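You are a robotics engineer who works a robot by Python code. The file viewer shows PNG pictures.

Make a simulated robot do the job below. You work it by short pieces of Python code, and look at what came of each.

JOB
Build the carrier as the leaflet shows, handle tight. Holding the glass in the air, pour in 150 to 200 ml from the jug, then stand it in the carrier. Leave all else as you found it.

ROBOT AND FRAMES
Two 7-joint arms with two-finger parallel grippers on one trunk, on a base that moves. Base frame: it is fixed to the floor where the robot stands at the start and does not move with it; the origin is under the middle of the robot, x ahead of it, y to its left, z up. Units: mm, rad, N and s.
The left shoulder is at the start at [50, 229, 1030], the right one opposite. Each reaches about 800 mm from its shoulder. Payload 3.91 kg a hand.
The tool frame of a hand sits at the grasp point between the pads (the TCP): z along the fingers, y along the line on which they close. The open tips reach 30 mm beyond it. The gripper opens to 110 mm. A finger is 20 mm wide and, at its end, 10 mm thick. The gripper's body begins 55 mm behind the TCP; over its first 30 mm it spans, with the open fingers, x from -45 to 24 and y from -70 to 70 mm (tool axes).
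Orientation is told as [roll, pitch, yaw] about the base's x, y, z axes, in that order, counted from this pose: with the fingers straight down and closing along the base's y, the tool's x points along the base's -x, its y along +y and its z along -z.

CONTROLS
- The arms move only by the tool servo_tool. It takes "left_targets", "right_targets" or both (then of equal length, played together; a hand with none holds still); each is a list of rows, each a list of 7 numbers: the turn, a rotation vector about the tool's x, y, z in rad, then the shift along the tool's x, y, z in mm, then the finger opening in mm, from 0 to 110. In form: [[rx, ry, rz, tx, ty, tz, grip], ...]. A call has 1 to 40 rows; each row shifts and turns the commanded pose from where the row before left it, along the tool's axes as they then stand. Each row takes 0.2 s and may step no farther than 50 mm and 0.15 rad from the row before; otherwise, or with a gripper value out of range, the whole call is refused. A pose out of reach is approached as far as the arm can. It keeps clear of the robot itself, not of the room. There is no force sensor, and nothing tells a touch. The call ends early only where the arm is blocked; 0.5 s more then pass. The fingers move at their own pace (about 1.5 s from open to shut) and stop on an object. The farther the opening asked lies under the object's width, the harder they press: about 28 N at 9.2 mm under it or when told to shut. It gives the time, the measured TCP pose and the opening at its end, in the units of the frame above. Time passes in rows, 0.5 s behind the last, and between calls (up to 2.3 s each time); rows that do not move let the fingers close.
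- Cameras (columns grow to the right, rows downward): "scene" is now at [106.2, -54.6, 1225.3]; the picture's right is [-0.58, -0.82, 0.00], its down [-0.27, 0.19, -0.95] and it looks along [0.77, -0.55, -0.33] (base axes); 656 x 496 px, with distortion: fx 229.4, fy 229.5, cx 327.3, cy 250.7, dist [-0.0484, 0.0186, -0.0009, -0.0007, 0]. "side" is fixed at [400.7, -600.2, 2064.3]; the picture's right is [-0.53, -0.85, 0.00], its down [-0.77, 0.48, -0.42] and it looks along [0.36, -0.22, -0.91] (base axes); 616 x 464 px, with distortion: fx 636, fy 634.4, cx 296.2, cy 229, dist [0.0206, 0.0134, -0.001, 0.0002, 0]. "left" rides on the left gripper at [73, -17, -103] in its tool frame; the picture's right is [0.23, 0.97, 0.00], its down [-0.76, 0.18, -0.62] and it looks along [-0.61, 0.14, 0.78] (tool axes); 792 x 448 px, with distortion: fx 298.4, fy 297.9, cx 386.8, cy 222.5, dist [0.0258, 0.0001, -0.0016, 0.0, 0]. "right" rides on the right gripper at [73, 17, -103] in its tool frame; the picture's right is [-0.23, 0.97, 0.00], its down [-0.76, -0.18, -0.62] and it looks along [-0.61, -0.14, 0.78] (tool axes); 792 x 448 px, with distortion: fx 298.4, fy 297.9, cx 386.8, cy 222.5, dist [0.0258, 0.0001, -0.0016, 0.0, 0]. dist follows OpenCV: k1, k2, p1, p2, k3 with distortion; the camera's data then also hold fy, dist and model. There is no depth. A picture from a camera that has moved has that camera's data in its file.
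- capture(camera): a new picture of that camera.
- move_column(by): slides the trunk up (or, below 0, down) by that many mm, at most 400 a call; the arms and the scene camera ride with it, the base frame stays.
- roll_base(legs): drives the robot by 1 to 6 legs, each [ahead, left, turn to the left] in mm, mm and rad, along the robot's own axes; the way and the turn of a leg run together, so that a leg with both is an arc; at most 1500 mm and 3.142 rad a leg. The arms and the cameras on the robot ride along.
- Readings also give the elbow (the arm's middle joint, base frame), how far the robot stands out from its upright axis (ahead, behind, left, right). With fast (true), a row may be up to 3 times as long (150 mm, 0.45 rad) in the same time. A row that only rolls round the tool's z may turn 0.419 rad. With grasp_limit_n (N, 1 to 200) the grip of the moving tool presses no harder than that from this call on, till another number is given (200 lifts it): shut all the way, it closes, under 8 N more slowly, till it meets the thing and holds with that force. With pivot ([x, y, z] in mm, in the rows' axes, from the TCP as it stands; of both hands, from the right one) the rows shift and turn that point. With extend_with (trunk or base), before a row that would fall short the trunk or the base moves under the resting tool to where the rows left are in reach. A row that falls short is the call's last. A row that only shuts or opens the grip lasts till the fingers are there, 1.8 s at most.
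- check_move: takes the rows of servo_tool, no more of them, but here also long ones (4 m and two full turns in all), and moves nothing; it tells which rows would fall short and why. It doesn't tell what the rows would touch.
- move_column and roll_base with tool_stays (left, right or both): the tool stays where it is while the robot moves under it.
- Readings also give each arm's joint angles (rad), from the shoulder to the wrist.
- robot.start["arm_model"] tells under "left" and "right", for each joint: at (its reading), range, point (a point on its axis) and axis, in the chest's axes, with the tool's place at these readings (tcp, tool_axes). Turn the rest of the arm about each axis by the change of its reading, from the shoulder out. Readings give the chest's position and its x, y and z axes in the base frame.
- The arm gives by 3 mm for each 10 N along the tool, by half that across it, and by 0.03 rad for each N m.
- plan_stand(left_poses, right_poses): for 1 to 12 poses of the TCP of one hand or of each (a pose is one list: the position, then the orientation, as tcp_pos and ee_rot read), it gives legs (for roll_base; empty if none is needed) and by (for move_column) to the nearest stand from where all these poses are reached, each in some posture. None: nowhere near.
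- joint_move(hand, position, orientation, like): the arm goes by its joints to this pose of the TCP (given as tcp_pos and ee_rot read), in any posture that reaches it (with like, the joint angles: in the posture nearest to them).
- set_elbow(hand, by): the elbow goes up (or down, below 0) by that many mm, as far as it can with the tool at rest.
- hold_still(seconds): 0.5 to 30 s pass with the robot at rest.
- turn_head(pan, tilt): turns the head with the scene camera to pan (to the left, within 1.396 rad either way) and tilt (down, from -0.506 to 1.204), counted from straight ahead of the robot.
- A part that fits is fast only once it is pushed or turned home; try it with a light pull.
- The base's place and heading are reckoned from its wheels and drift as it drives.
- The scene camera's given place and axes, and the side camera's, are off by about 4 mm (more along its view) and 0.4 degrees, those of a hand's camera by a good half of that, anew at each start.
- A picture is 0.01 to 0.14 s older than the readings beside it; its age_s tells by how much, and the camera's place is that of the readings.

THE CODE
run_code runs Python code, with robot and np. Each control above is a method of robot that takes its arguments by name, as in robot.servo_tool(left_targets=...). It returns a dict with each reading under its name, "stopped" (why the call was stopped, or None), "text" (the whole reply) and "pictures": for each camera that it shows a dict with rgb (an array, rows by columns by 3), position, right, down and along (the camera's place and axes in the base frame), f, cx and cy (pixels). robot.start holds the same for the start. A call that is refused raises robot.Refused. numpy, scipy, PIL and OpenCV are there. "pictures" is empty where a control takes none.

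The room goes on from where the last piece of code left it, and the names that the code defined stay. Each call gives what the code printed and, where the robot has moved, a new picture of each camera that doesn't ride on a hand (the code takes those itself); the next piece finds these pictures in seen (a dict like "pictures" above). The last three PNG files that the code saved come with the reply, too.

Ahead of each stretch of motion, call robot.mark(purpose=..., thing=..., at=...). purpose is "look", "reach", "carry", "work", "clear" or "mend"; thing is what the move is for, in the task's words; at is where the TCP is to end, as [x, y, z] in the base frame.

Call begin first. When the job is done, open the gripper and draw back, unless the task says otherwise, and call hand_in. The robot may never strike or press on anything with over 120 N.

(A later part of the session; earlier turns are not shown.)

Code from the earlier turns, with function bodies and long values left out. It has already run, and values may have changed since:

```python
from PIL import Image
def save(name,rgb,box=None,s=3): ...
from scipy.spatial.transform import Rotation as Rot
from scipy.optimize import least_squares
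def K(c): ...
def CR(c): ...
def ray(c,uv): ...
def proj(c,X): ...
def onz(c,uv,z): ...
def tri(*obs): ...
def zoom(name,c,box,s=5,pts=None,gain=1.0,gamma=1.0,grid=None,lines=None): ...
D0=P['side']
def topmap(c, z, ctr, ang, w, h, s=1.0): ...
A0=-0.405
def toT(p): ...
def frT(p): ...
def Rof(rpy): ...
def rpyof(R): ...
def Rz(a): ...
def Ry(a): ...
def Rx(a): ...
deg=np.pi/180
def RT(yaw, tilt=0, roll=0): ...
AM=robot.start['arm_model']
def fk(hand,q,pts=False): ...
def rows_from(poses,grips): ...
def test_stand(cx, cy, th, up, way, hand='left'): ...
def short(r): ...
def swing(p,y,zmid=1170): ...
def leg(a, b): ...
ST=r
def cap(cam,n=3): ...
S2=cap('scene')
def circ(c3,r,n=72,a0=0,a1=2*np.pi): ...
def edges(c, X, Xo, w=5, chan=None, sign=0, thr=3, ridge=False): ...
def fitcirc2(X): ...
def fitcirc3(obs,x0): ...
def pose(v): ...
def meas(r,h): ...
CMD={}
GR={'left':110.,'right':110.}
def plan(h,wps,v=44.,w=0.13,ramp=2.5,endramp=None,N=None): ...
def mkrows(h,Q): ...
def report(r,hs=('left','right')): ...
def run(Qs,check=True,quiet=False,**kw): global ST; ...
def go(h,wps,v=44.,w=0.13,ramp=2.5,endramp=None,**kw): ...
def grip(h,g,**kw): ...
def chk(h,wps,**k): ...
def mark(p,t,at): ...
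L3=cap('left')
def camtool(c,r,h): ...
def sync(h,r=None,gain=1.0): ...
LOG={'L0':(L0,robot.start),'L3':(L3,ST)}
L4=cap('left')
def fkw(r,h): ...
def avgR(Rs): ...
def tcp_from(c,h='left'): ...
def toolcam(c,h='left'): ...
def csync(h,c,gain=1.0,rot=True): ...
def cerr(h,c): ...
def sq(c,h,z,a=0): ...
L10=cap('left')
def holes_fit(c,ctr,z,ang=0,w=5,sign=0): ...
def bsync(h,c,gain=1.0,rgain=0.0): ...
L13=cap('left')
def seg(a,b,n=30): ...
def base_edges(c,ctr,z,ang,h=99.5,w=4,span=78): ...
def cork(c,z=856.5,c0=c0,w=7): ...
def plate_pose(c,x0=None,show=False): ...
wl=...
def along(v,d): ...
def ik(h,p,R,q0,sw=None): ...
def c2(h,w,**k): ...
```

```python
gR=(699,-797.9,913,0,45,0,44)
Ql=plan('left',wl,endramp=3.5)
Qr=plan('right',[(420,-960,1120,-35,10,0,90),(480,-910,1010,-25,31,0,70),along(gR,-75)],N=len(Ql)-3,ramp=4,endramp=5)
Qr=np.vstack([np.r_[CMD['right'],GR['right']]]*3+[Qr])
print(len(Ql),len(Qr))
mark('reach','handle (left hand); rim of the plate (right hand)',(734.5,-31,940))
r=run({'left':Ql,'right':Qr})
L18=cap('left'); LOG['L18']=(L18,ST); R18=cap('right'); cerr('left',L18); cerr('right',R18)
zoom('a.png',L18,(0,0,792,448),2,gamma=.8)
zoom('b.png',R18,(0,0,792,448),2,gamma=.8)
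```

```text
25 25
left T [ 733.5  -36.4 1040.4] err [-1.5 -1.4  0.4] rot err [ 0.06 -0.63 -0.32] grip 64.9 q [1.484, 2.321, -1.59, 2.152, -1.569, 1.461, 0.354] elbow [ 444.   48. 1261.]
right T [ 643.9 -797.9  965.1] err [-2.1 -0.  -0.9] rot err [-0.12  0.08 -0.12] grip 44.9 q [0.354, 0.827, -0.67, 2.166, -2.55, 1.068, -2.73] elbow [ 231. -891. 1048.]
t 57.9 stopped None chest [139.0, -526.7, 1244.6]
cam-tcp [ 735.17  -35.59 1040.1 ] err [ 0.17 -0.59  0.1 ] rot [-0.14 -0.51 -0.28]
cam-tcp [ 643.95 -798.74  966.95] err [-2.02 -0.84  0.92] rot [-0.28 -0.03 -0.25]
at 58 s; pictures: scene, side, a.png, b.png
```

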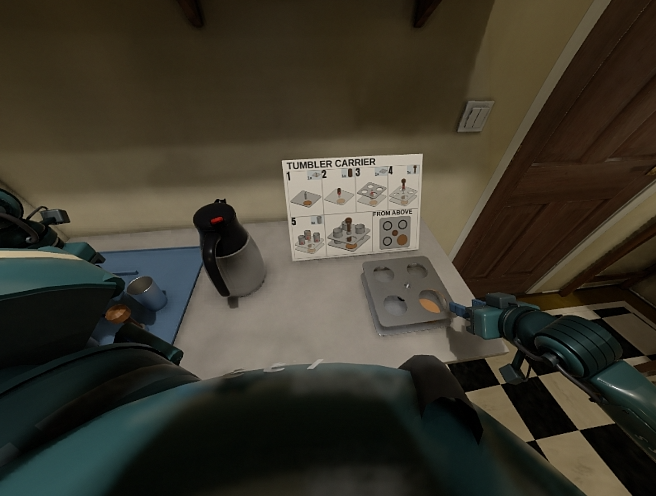

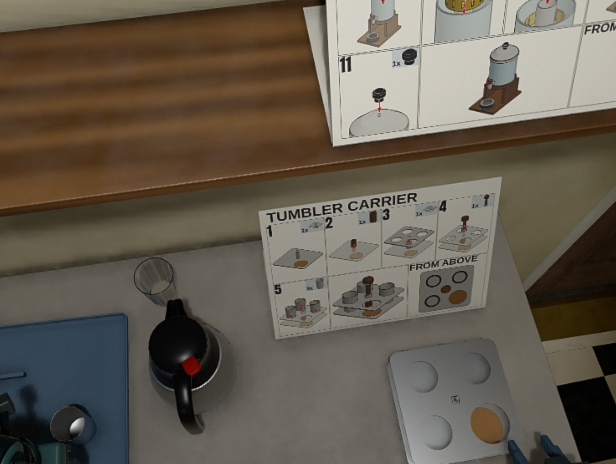

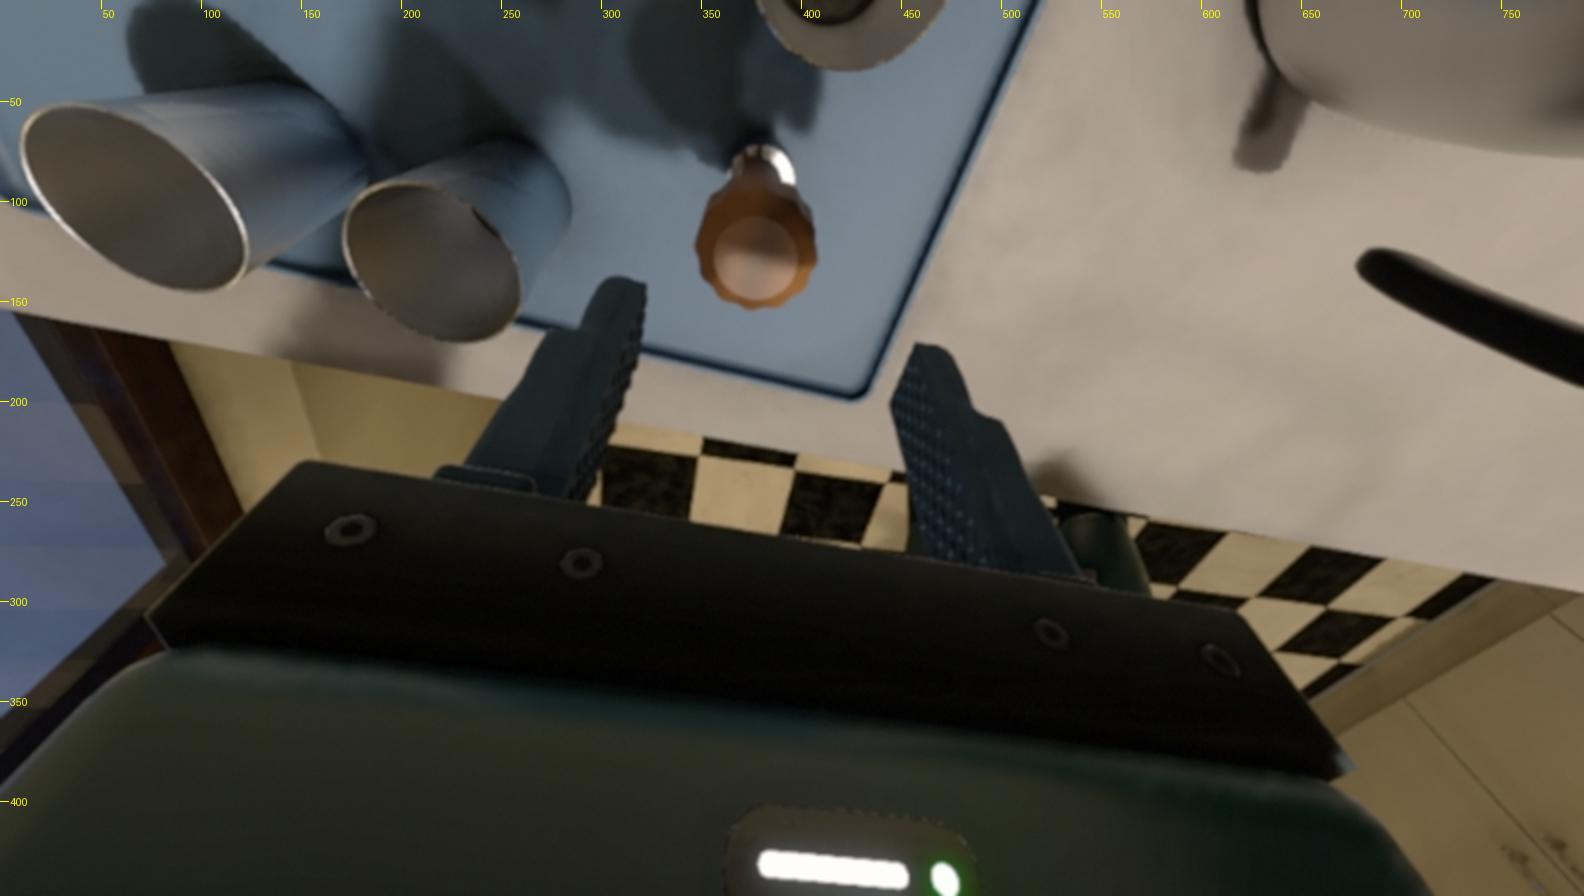

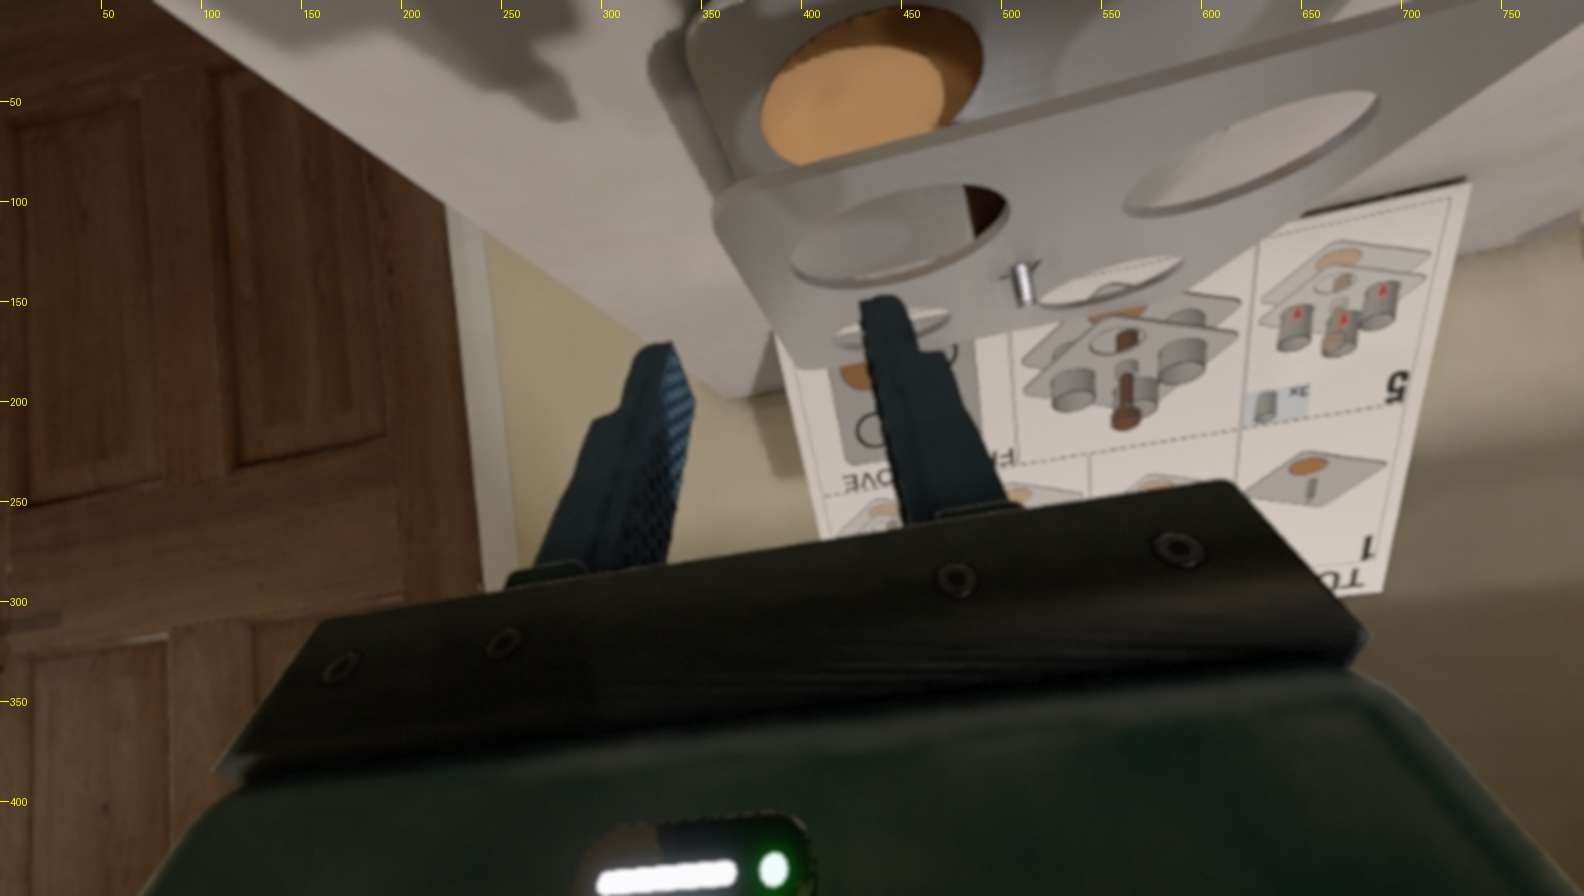

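```python
tr=toolcam(R18,'right'); g=44.9/2+1
print(proj(tr,[(10,-g,30),(-10,-g,30),(10,g,30),(-10,g,30)]).round(1))
print('knob top',toT(tri((L3,(661.5,123.5)),(L18,(377.3,128.3)))[0]))
kc=frT((735,-31,958)); ob=[]
for c in (L3,L18):
    e=edges(c,circ(kc,12),circ(kc,14),w=5,chan=(0,0,1),sign=-1,thr=1.5); ob.append((c,e))
f,m=fitcirc3(ob,np.r_[kc,12]); print('knob',toT(f).round(2),m); KN=toT(f)
TU={}
for n,p0,cs in (('t1',(713,167,948),(L18,)),('t2',(713,78,948),(L3,L18)),('t3',(815,-38,948),(L3,L18,L4))):
    if n=='t1': p0=toT(onz(L18,(68,98),948))
    if n=='t2': p0=toT(onz(L18,(215,130),948))
    if n=='t3': p0=toT(onz(L3,(525,65),948))
    cc=frT(p0); ob2=[(c,edges(c,circ(cc,27),circ(cc,29),w=6,chan=(1,0,-.3),sign=1,ridge=True,thr=4)) for c in cs]
    ob2=[o for o in ob2 if len(o[1])>5]
    if len(ob2)>1: f,m=fitcirc3(ob2,np.r_[cc,27])
    else:
        f2,m=fitcirc2(onz(*ob2[0],948)); f=np.r_[f2[:2],948,f2[2]]
    print(n,np.round(p0),toT(f).round(1),round(m,2)); TU[n]=toT(f)
mp=topmap(L18,954,frT(KN[:2]),A0,60,60,14); Image.fromarray((255*(mp/255)**.7).astype(np.uint8)).save('a.png')
pts=np.vstack([proj(R18,circ(frT((756.3-48.65,-708.8-48.65,906)),34)),proj(R18,frT(seg((657,-808,906),(850,-808,906)))),proj(R18,frT(seg((657,-808,906),(657,-610,906)))),proj(R18,frT(seg((756.3,-708.8,906),(756.3,-708.8,920),3)))])
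zoom('b.png',R18,(310,60,600,220),5,pts=pts,gamma=.8)
```

```text
[[335.2 166.5]
 [347.8 199.4]
 [430.1 146. ]
 [435.5 182. ]]
knob top [739.10092443 -30.22554402 963.3       ]
knob [738.07 -30.49 963.09  12.71] 0.4180556744444024
t1 [709. 157. 948.] [705.8 157.4 948.   27.3] 0.16
t2 [709.  75. 948.] [703.   74.5 944.3  28.2] 0.46
t3 [820. -43. 948.] [817.1 -40.1 943.2  27.9] 0.27
at 58 s; pictures: a.png, b.png
```

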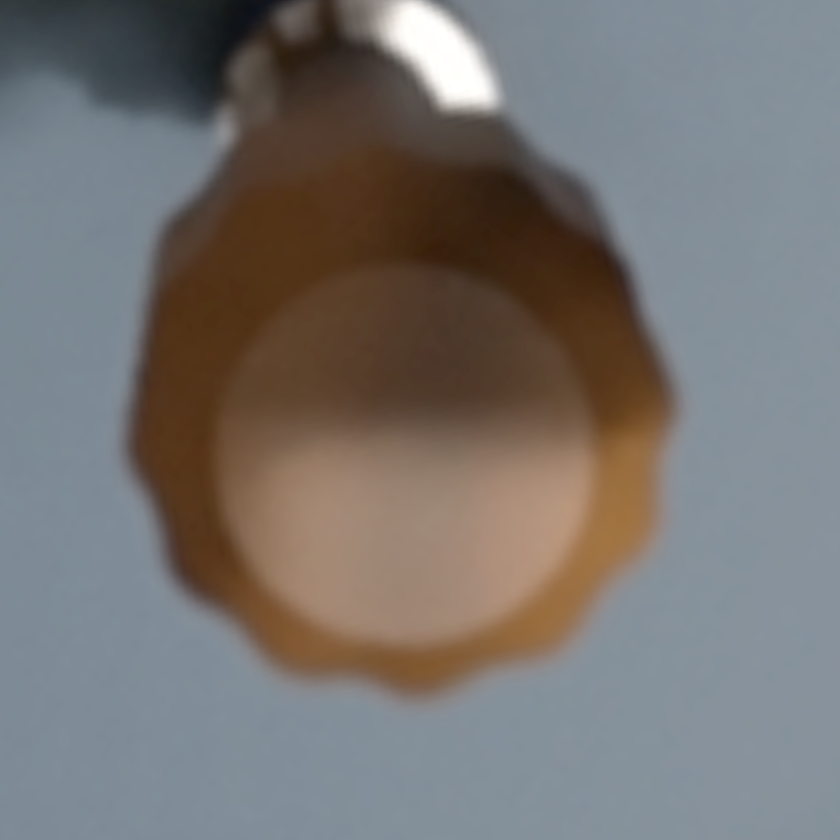

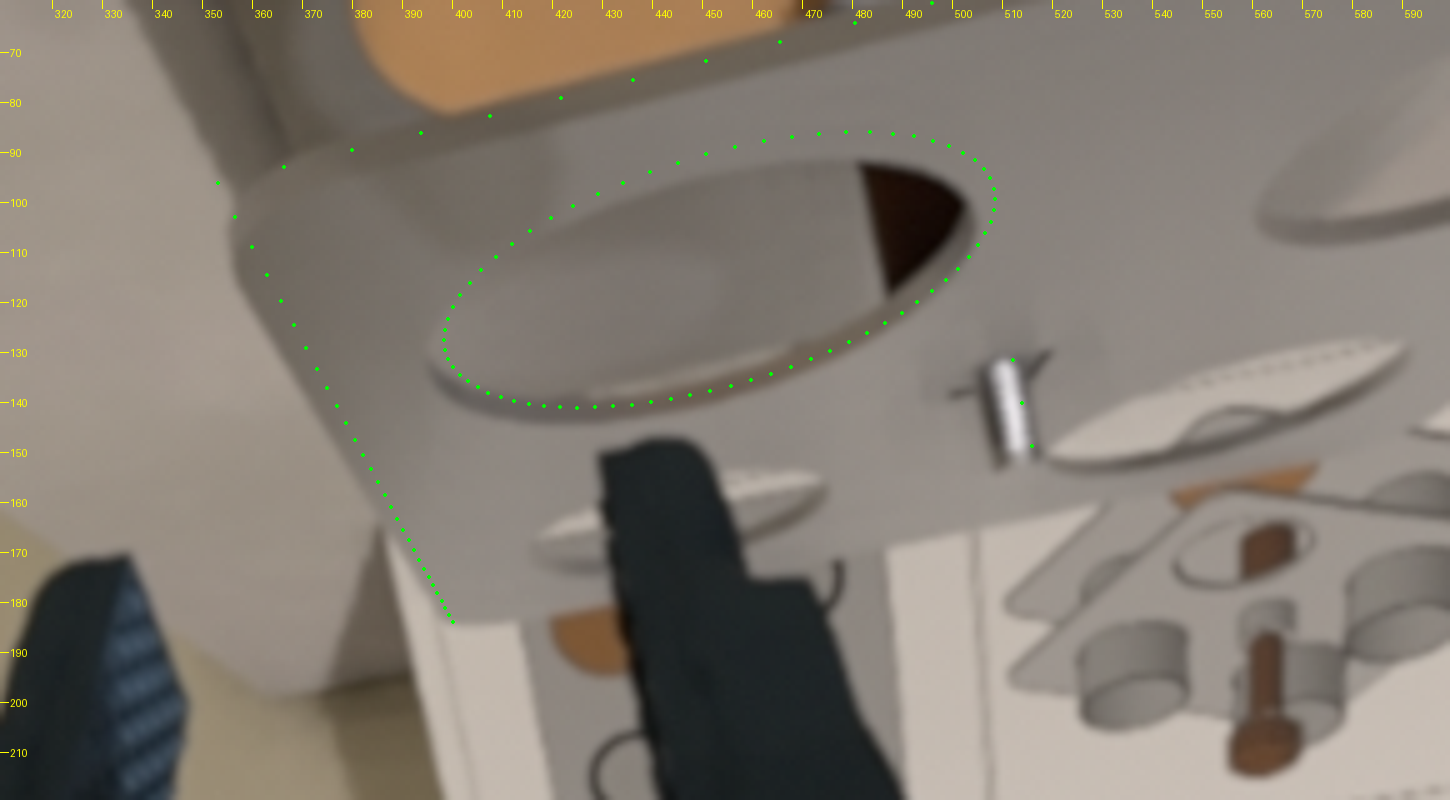

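```python
bsync('left',L18,1.0,0.4)
gR=(701,-798.0,913.5,0,45,0,44)
Ql=plan('left',[(738,-30.5,1000,194,0,0,60),(738.3,-30.4,946,200,0,0,56)],v=26,endramp=3)
Qr=plan('right',[gR],v=20,N=len(Ql),endramp=3)
r=run({'left':Ql,'right':Qr})
L19=cap('left'); LOG['L19']=(L19,ST); R19=cap('right'); cerr('left',L19); cerr('right',R19)
zoom('a.png',L19,(200,40,600,300),4,gamma=.7)
zoom('b.png',R19,(200,40,792,300),2.7,gamma=.8)
```

```text
left T [739.3 -29.1 946.9] err [1.  1.3 0.9] rot err [-0.03 -0.07  0.19] grip 56.4 q [1.51, 2.231, -1.925, 2.049, -1.728, 1.197, 0.723] elbow [ 472.   55. 1250.]
right T [ 701.1 -798.   913.9] err [0.1 0.  0.4] rot err [-0.16  0.02 -0.22] grip 44.9 q [0.489, 0.702, -0.859, 1.89, -2.615, 0.93, -2.728] elbow [ 277. -879. 1034.]
t 59.9 stopped None chest [139.1, -526.7, 1245.0]
cam-tcp [738.41 -28.38 946.14] err [0.11 2.02 0.14] rot [-0.1  -0.02  0.26]
cam-tcp [ 699.43 -799.11  912.29] err [-1.57 -1.11 -1.21] rot [-0.14  0.21 -0.24]
at 60 s; pictures: scene, side, a.png, b.png
```

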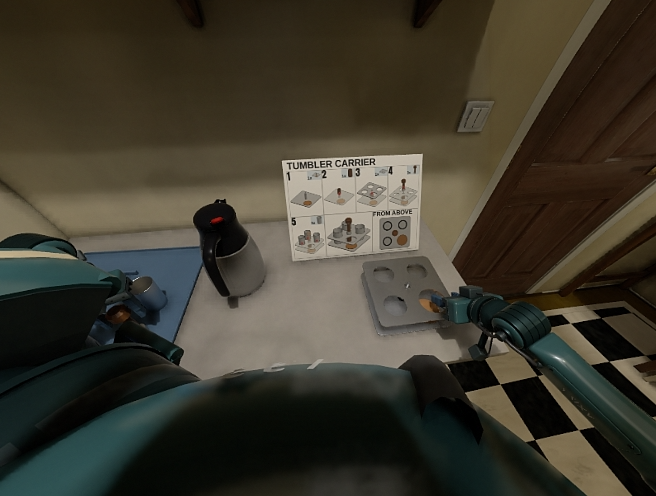

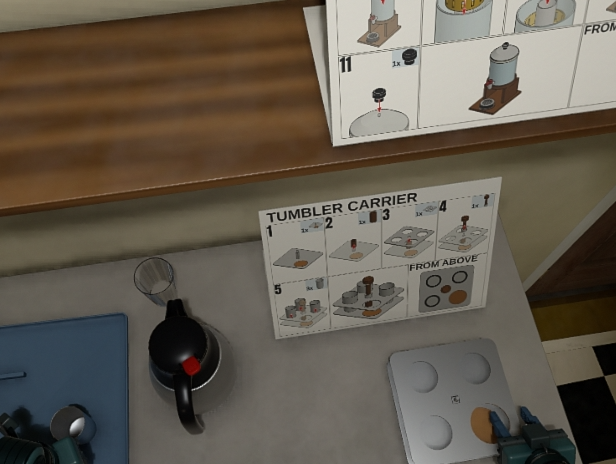

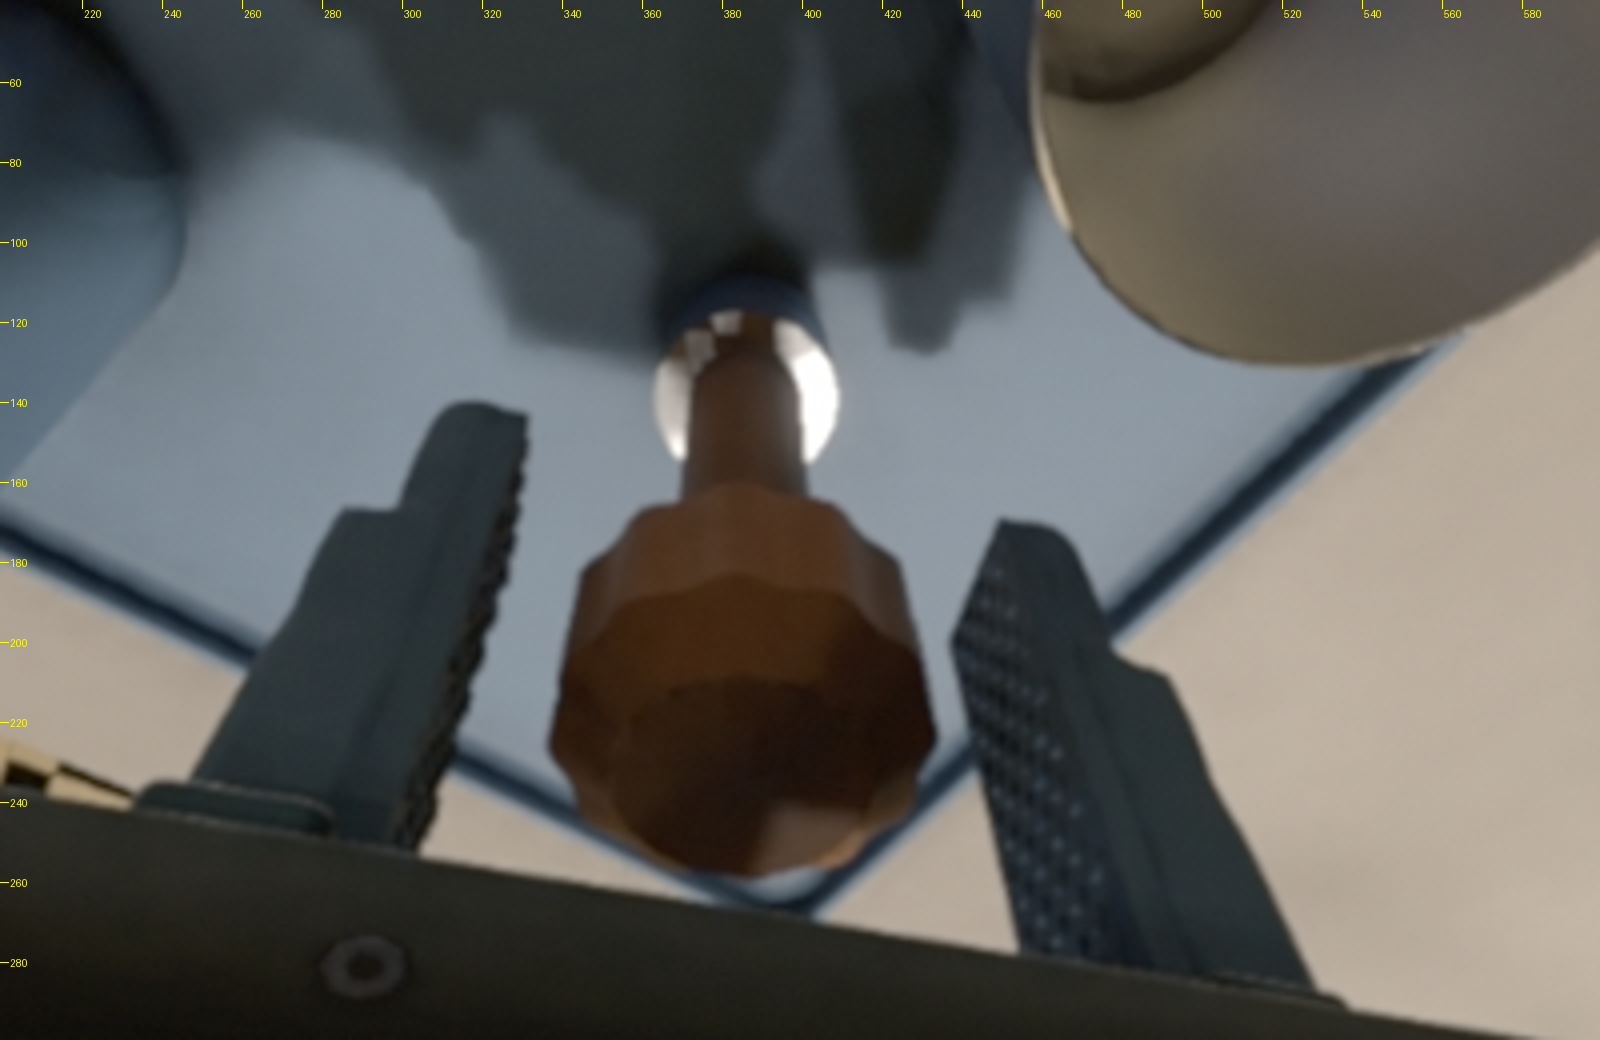

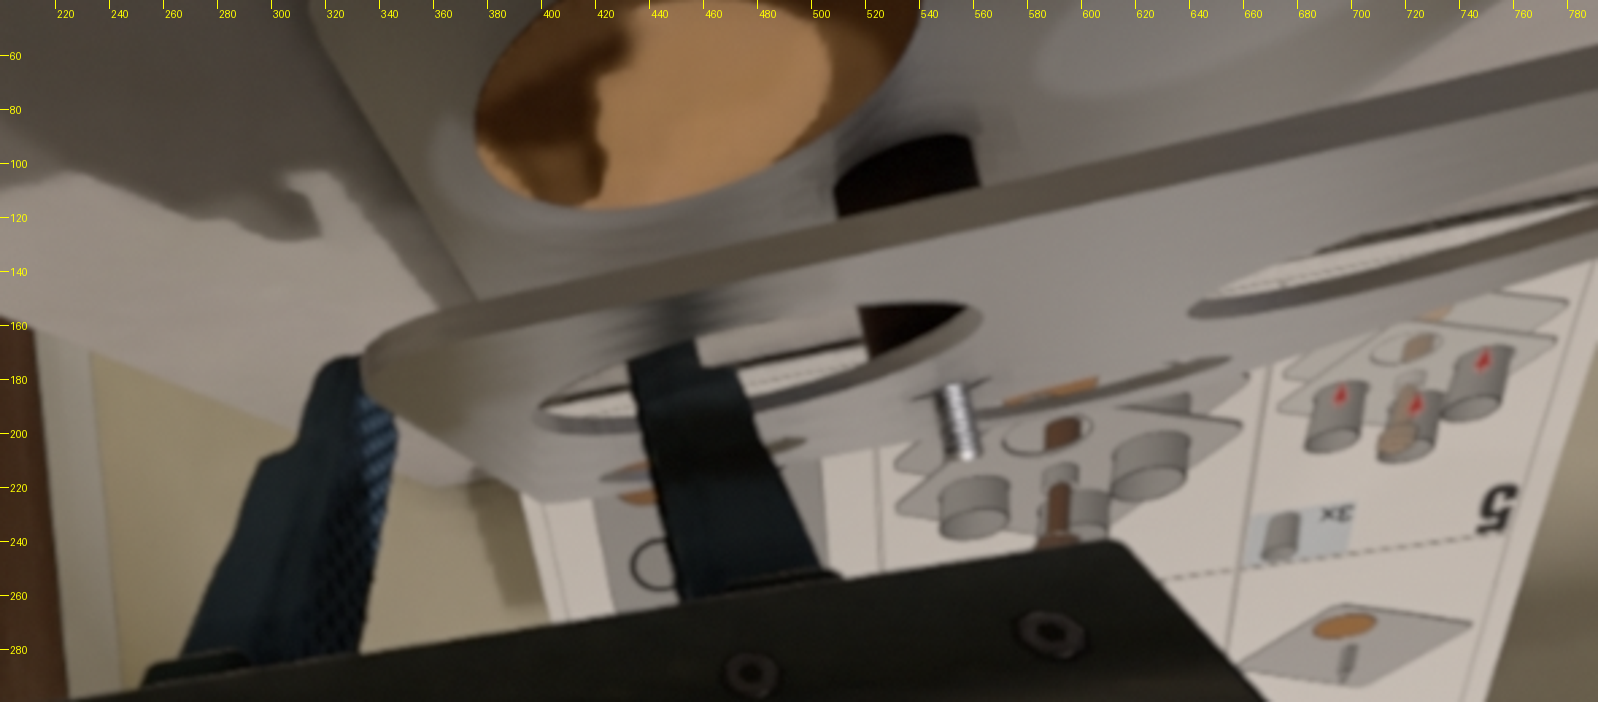

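```python
t=toolcam(L19)
ef=edges(t,circ((0,0,75),13.3,60,-2.3,1.9),circ((0,0,75),15,60,-2.3,1.9),w=5,chan=(1,0,0),sign=-1,thr=4)
ek=edges(t,circ((0,0,-17),12.7,60),circ((0,0,-17),15,60),w=6,chan=(1,0,-1),sign=1,thr=.7)
for z in (73,75,77): print('ferrule',z,np.round(fitcirc2(onz(t,ef,z))[0],2))
for z in (-18,-17,-16): print('knob',z,np.round(fitcirc2(onz(t,ek,z))[0],2))
fc=frT((738,-30.5,871))
ob=[(c,edges(c,circ(fc,13.3,60),circ(fc,15,60),w=3.5,chan=(1,0,0),sign=-1,thr=12)) for c in (L3,L10,L13,L18)]+[(L19,ef)]
f,m=fitcirc3(ob,np.r_[fc,13.3]); print('ferrule 3d',toT(f).round(2),m)
f,m=fitcirc3(ob[3:],np.r_[fc,13.3]); print('ferrule 3d',toT(f).round(2),m)
zoom('a.png',L19,(320,95,450,270),6,gamma=.6,pts=np.vstack([ef,ek]))
# plate edge and hole in right picture
print(toT(onz(R19,np.array([(345,188),(397,222),(396.5,194)]),906.5)).round(1))
```

```text
ferrule 73 [-0.75 -0.58 14.  ]
ferrule 75 [-1.58 -0.4  14.16]
ferrule 77 [-2.42 -0.21 14.32]
knob -18 [-0.51 -0.64 13.87]
knob -17 [-1.37 -0.44 14.03]
knob -16 [-2.24 -0.25 14.2 ]
ferrule 3d [736.01 -29.28 869.31  14.49] 0.42804998390759863
ferrule 3d [736.59 -29.02 870.09  14.37] 0.2746167513514388
[[ 674.2 -808.6  906.5]
 [ 793.8 -806.2  906.5]
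 [ 699.4 -793.7  906.5]]
at 60 s; pictures: a.png
```

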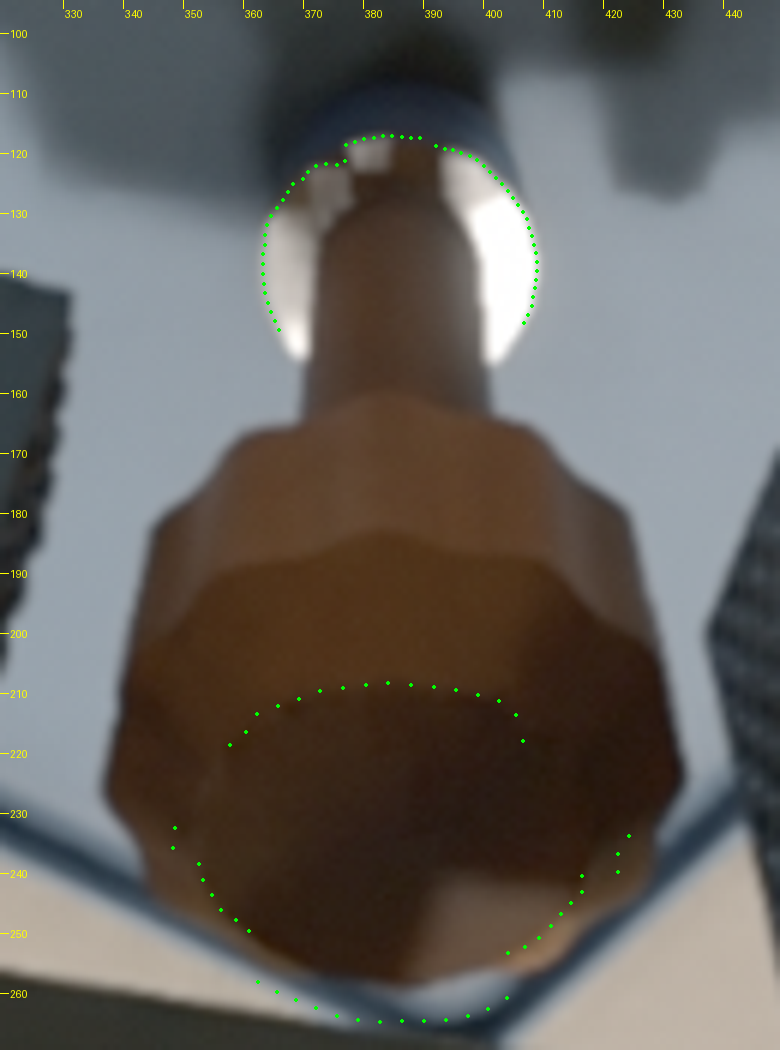

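```python
Ql=np.array([(737.3,-30.6,946,200,0,0,50),(736.5,-30.7,946,200,0,0,44),(736.5,-30.7,946,200,0,0,0)],float)
Qr=np.array([np.r_[gR[:6],36],np.r_[gR[:6],28],np.r_[gR[:6],0]])
r=run({'left':Ql,'right':Qr},check=False)
L20=cap('left'); LOG['L20']=(L20,ST); R20=cap('right'); cerr('left',L20); cerr('right',R20)
t=toolcam(L20)
ef=edges(t,circ((0,0,76),14.2,60,-2.3,1.9),circ((0,0,76),16,60,-2.3,1.9),w=5,chan=(1,0,0),sign=-1,thr=4); print(fitcirc2(onz(t,ef,76)))
wl2=[(737,-33,1030,202,0,0,0),(754,-120,1158,208,0,0,0),(762,-260,1195,218,0,0,0),(752,-420,1178,230,0,0,0),(753,-640,1095,242,0,0,0),(757,-706,1045,245,0,0,0),(757.3,-708,1024,245,0,0,0)]
print(chk('left',wl2+[(757.3,-708,996,245,0,0,0),(757.3,-708,996,80,0,0,0),(757.3,-708,996,-75,0,0,0)]))
zoom('a.png',L20,(200,40,600,300),4,gamma=.7,pts=ef)
zoom('b.png',R20,(200,40,792,300),2.7,gamma=.8)
```

```text
left T [736.4 -30.2 946.5] err [-0.1  0.5  0.5] rot err [-0.03 -0.07  0.13] grip 39.2 q [1.506, 2.238, -1.925, 2.058, -1.731, 1.194, 0.726] elbow [ 470.   52. 1249.]
right T [ 700.4 -798.6  914.4] err [-0.6 -0.6  0.9] rot err [-0.28  0.19 -0.11] grip 15.1 q [0.49, 0.703, -0.859, 1.89, -2.611, 0.93, -2.731] elbow [ 277. -878. 1035.]
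t 65.7 stopped None chest [138.9, -526.9, 1245.0]
cam-tcp [736.44 -29.78 947.41] err [-0.06  0.92  1.41] rot [ 0.02 -0.07  0.16]
cam-tcp [ 698.73 -798.48  913.35] err [-2.27 -0.48 -0.15] rot [-0.33  0.21 -0.11]
(array([ 0.35557064, -0.21702782, 14.25378505]), np.float64(0.06821231025747387))
(40, 'every row is in reach')
at 66 s; pictures: scene, side, a.png, b.png
```

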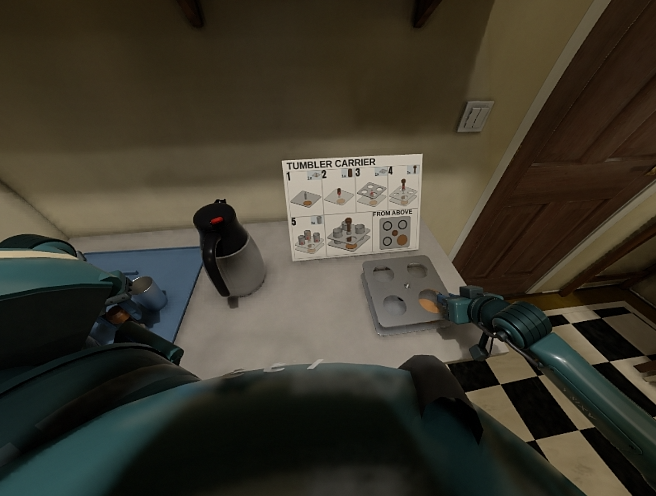

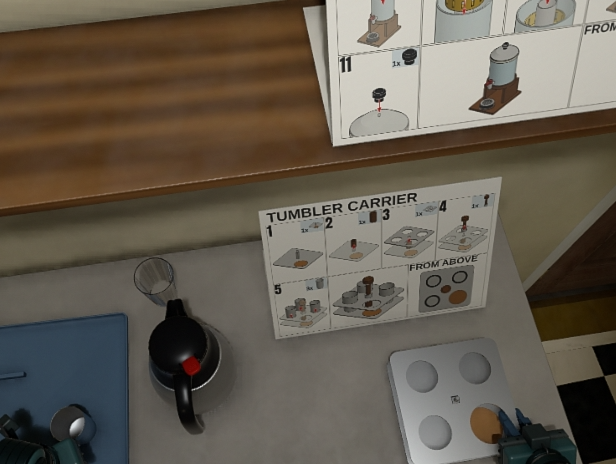

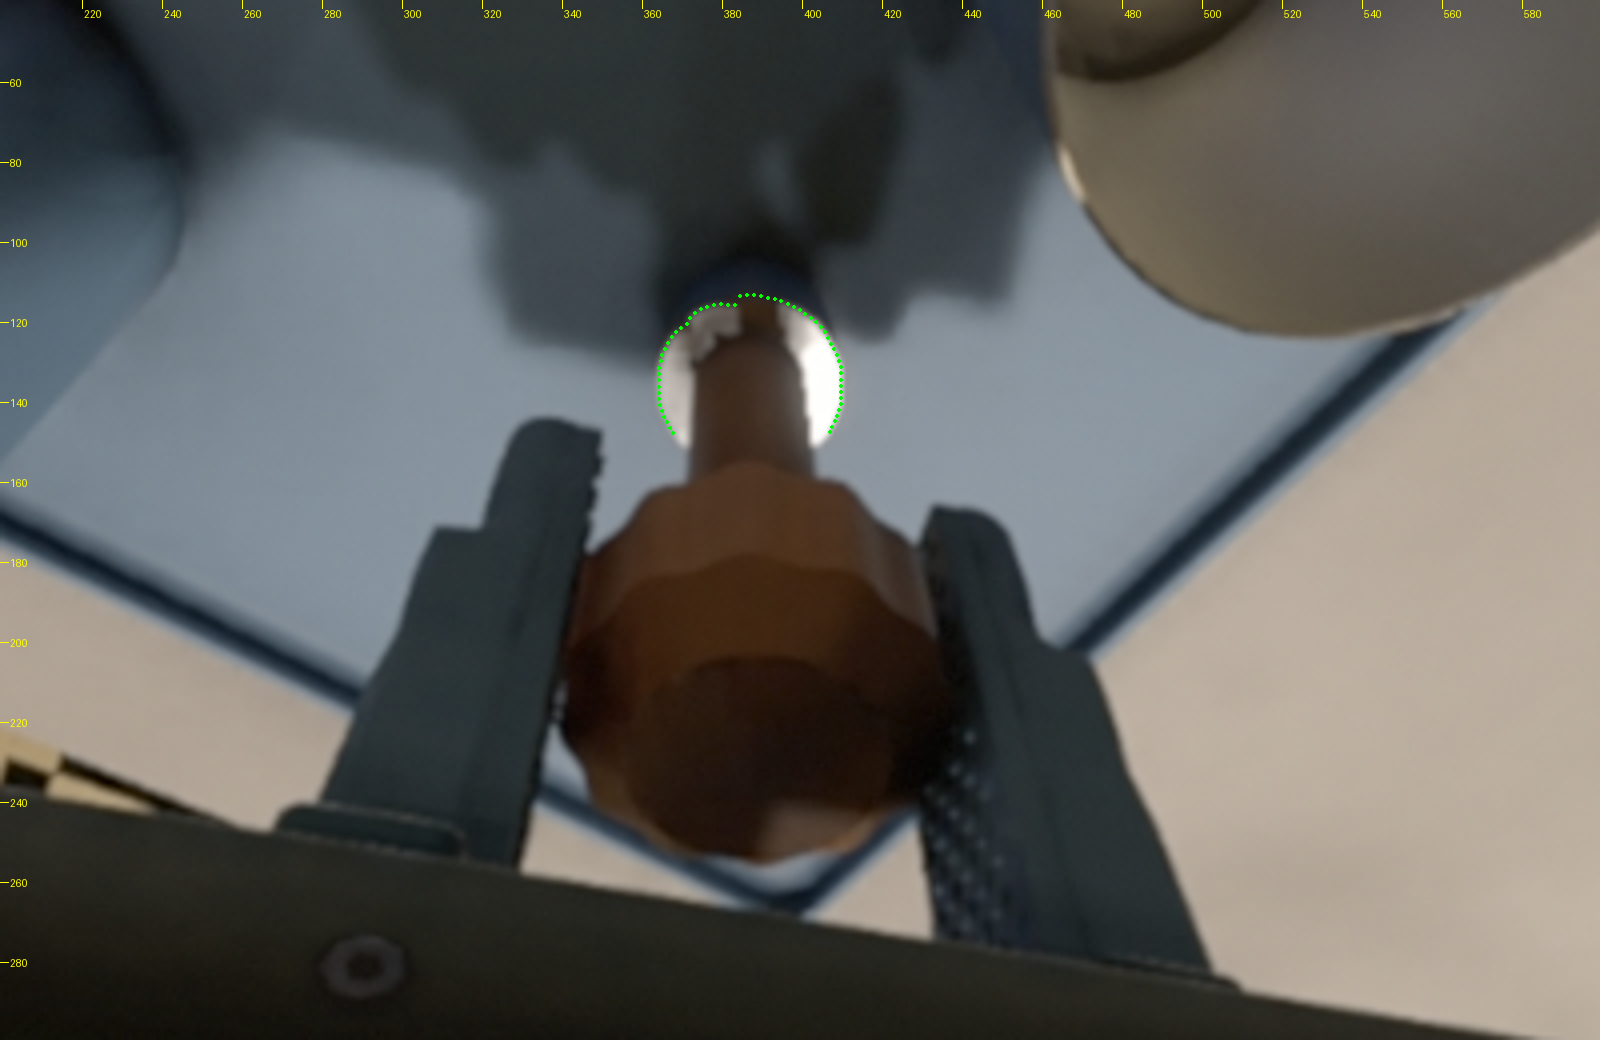

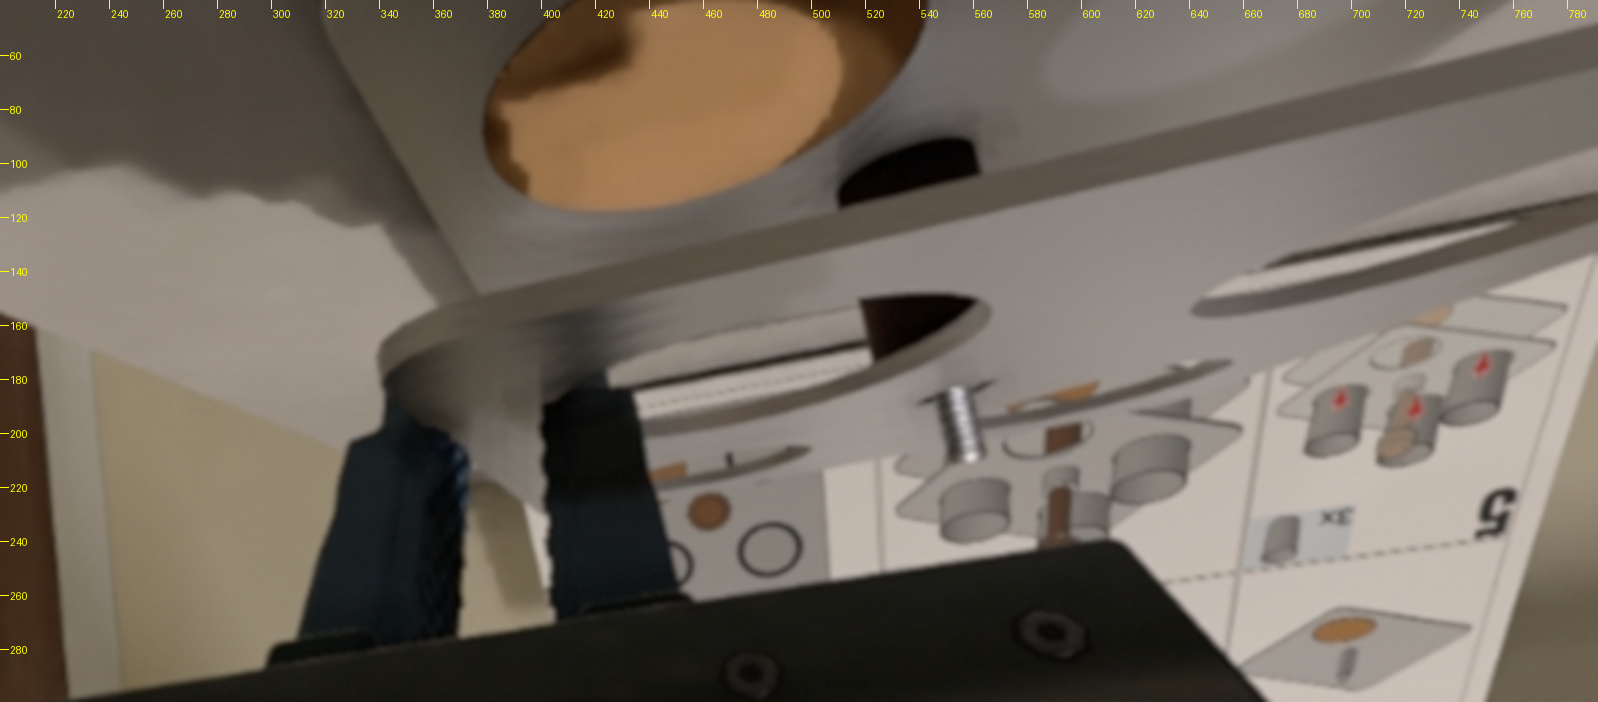

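```python
mark('carry','handle onto the stud',(756.5,-708,1008))
r=go('left',wl2,v=42,ramp=3,endramp=4)
L21=cap('left'); LOG['L21']=(L21,ST); R21=cap('right'); cerr('left',L21); cerr('right',R21)
zoom('a.png',L21,(0,0,792,448),2,gamma=.8)
zoom('b.png',R21,(480,130,680,270),7,gamma=.8)
```

```text
left T [ 756.5 -707.1 1023.8] err [-0.8  0.9 -0.2] rot err [-0.11  0.18 -0.28] grip 39.2 q [1.531, 0.087, -1.621, 1.223, -1.588, 1.503, 2.796] elbow [ 767. -408. 1232.]
t 72.0 stopped None chest [138.3, -527.4, 1248.8]
cam-tcp [ 757.18 -706.78 1023.91] err [-0.12  1.22 -0.09] rot [-0.16  0.04 -0.25]
cam-tcp [ 698.62 -798.77  913.33] err [-2.38 -0.77 -0.17] rot [-0.36  0.22 -0.12]
at 72 s; pictures: scene, side, a.png, b.png
```

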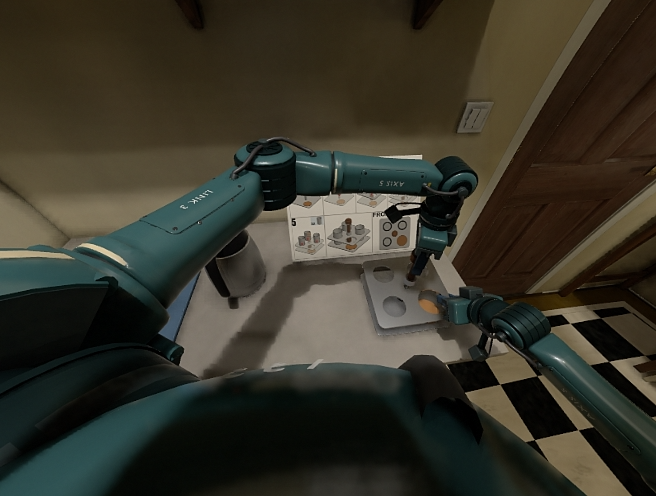

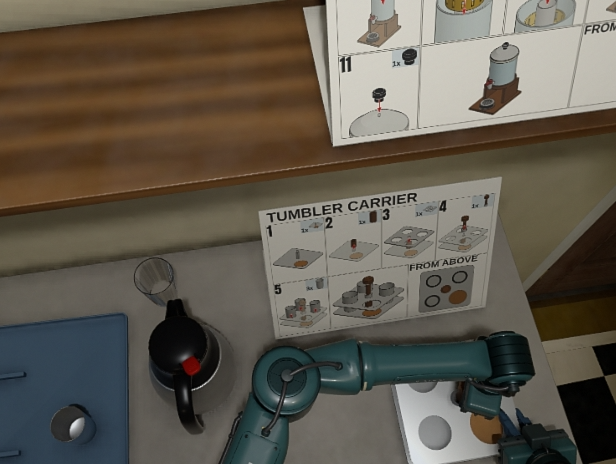

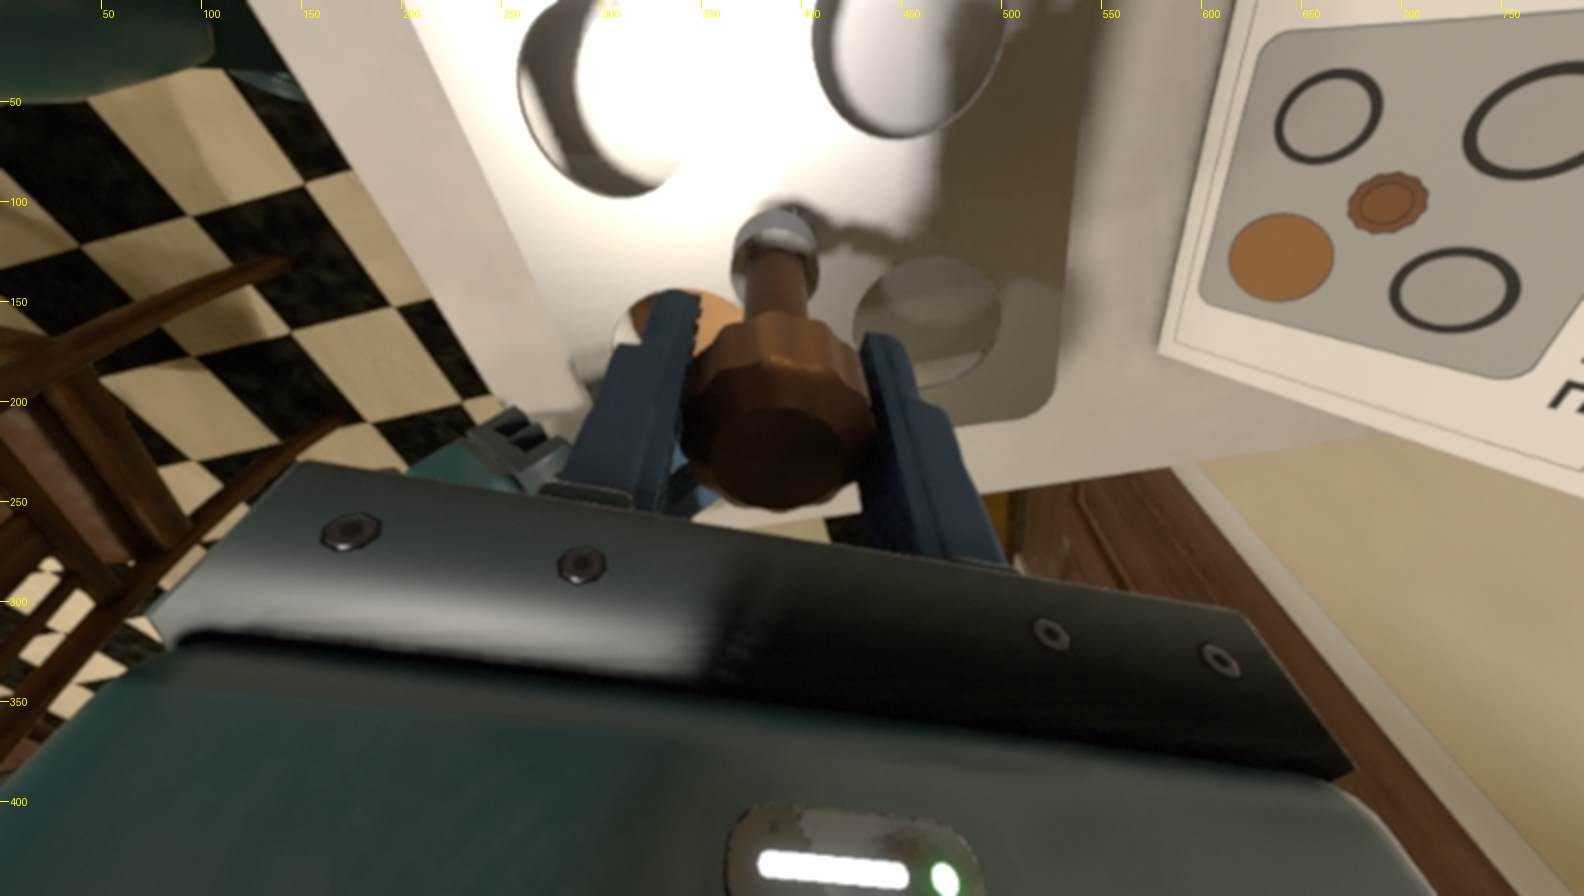

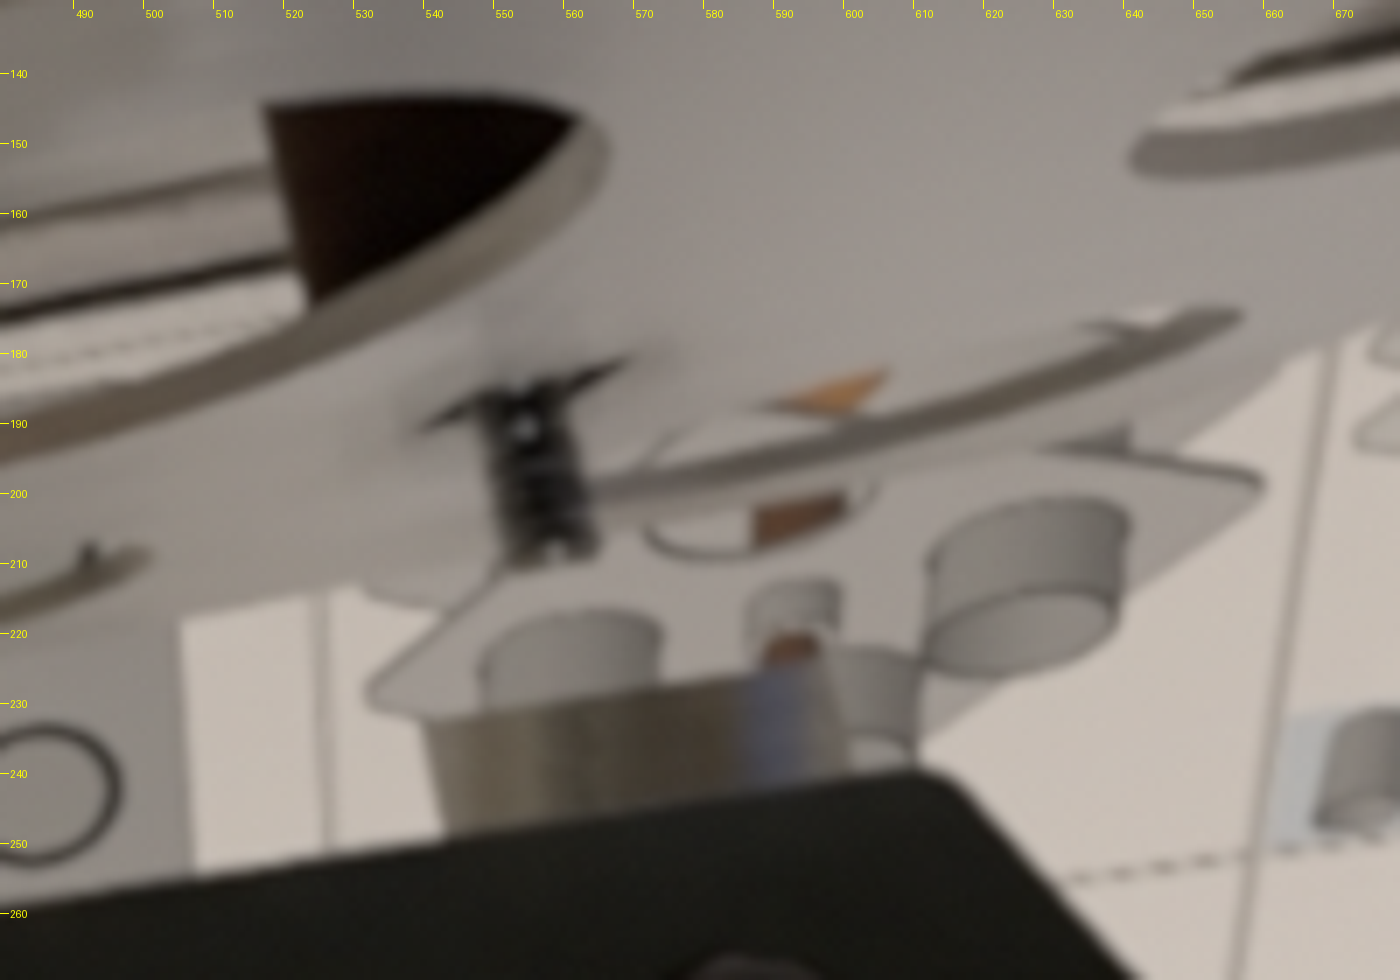

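```python
def az(c,uv):
    d=toT(ray(c,np.array(uv,float))); return np.arctan2(d[...,1],d[...,0]),np.arctan2(d[...,2],np.hypot(d[...,0],d[...,1]))
o=toT(R21['position']); D=np.hypot(756.5-o[0],-708-o[1]); print(o,D)
a,e_=az(R21,[(539.7,232.7),(596.2,224.5),(543,248),(600.5,238)]); print('ferrule',a/deg,(a[:2].mean())/deg,a[2:].mean()/deg,'dia',2*D*np.sin((a[1]-a[0])/2),'z',o[2]+D*np.tan(e_))
b,e2_=az(R21,[(550.3,205),(564.8,203.5),(548.2,190),(561.5,188),(558,210.3)]); print('stud',b/deg,b[:2].mean()/deg,b[2:4].mean()/deg,'z',o[2]+D*np.tan(e2_))
print('lateral ferrule-stud (to the left)',(a[:2].mean()-b[:4].mean())*D)
p,R=tcp_from(L21); t=toolcam(L21)
eb=edges(t,circ((0,0,90.5),14.2,30,-1.3,0.9),circ((0,0,90.5),16,30,-1.3,0.9),w=4,chan=(1,1,1),sign=1,thr=3)
X=onz(t,eb,90.5); fb=least_squares(lambda q:np.hypot(X[:,0]-q[0],X[:,1]-q[1])-14.2,[0,0],loss='soft_l1',f_scale=.2).x; print('foot in tool',fb,fitcirc2(X),'world',toT(p+R@np.r_[fb,90.5]))
ee=[]
for n,(sa,sb) in dict(BL=(1,1),FL=(-1,1),BR=(1,-1)).items():
    cc=frT((756.5+48.65*sa,-708+48.65*sb,906+1.5*sa)); e=edges(L21,circ(cc,28.5),circ(cc,31),w=4,thr=4); ee.append(e)
    f,m=fitcirc2(onz(L21,e,906+1.5*sa)); f=toT(f); print(n,f.round(2),round(m,2),'->',(f[:2]-48.65*np.array([sa,sb])).round(2))
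zoom('a.png',L21,(240,0,540,220),5,pts=np.vstack(ee+[eb]))
```

```text
[ 575.20673409 -781.36860255  934.7       ] 195.57658373099545
ferrule [17.98153177 25.85636926 17.95811806 25.96412709] 21.918950511842414 21.961122577447366 dia 26.859253567613248 z [932.23847254 932.75108994 941.19990584 940.11106332]
stud [20.42181476 22.474891   20.61318057 22.52422486 21.32663445] 21.44835288447027 21.568702713219196 z [917.6205644  918.41285823 908.88500834 909.44865562 921.43827035]
lateral ferrule-stud (to the left) 1.4009595955556526
foot in tool [2.04121982 0.48111255] (array([ 1.17197561,  0.65294777, 14.87559268]), np.float64(0.06379263242230415)) world [ 758.42843763 -705.38923837  933.4088109 ]
BL [ 807.46 -658.59   28.47] 0.1 -> [ 758.81 -707.24]
FL [ 710.68 -658.28   27.92] 0.13 -> [ 759.33 -706.93]
BR [ 807.59 -757.07   28.89] 0.17 -> [ 758.94 -708.42]
at 72 s; pictures: a.png
```

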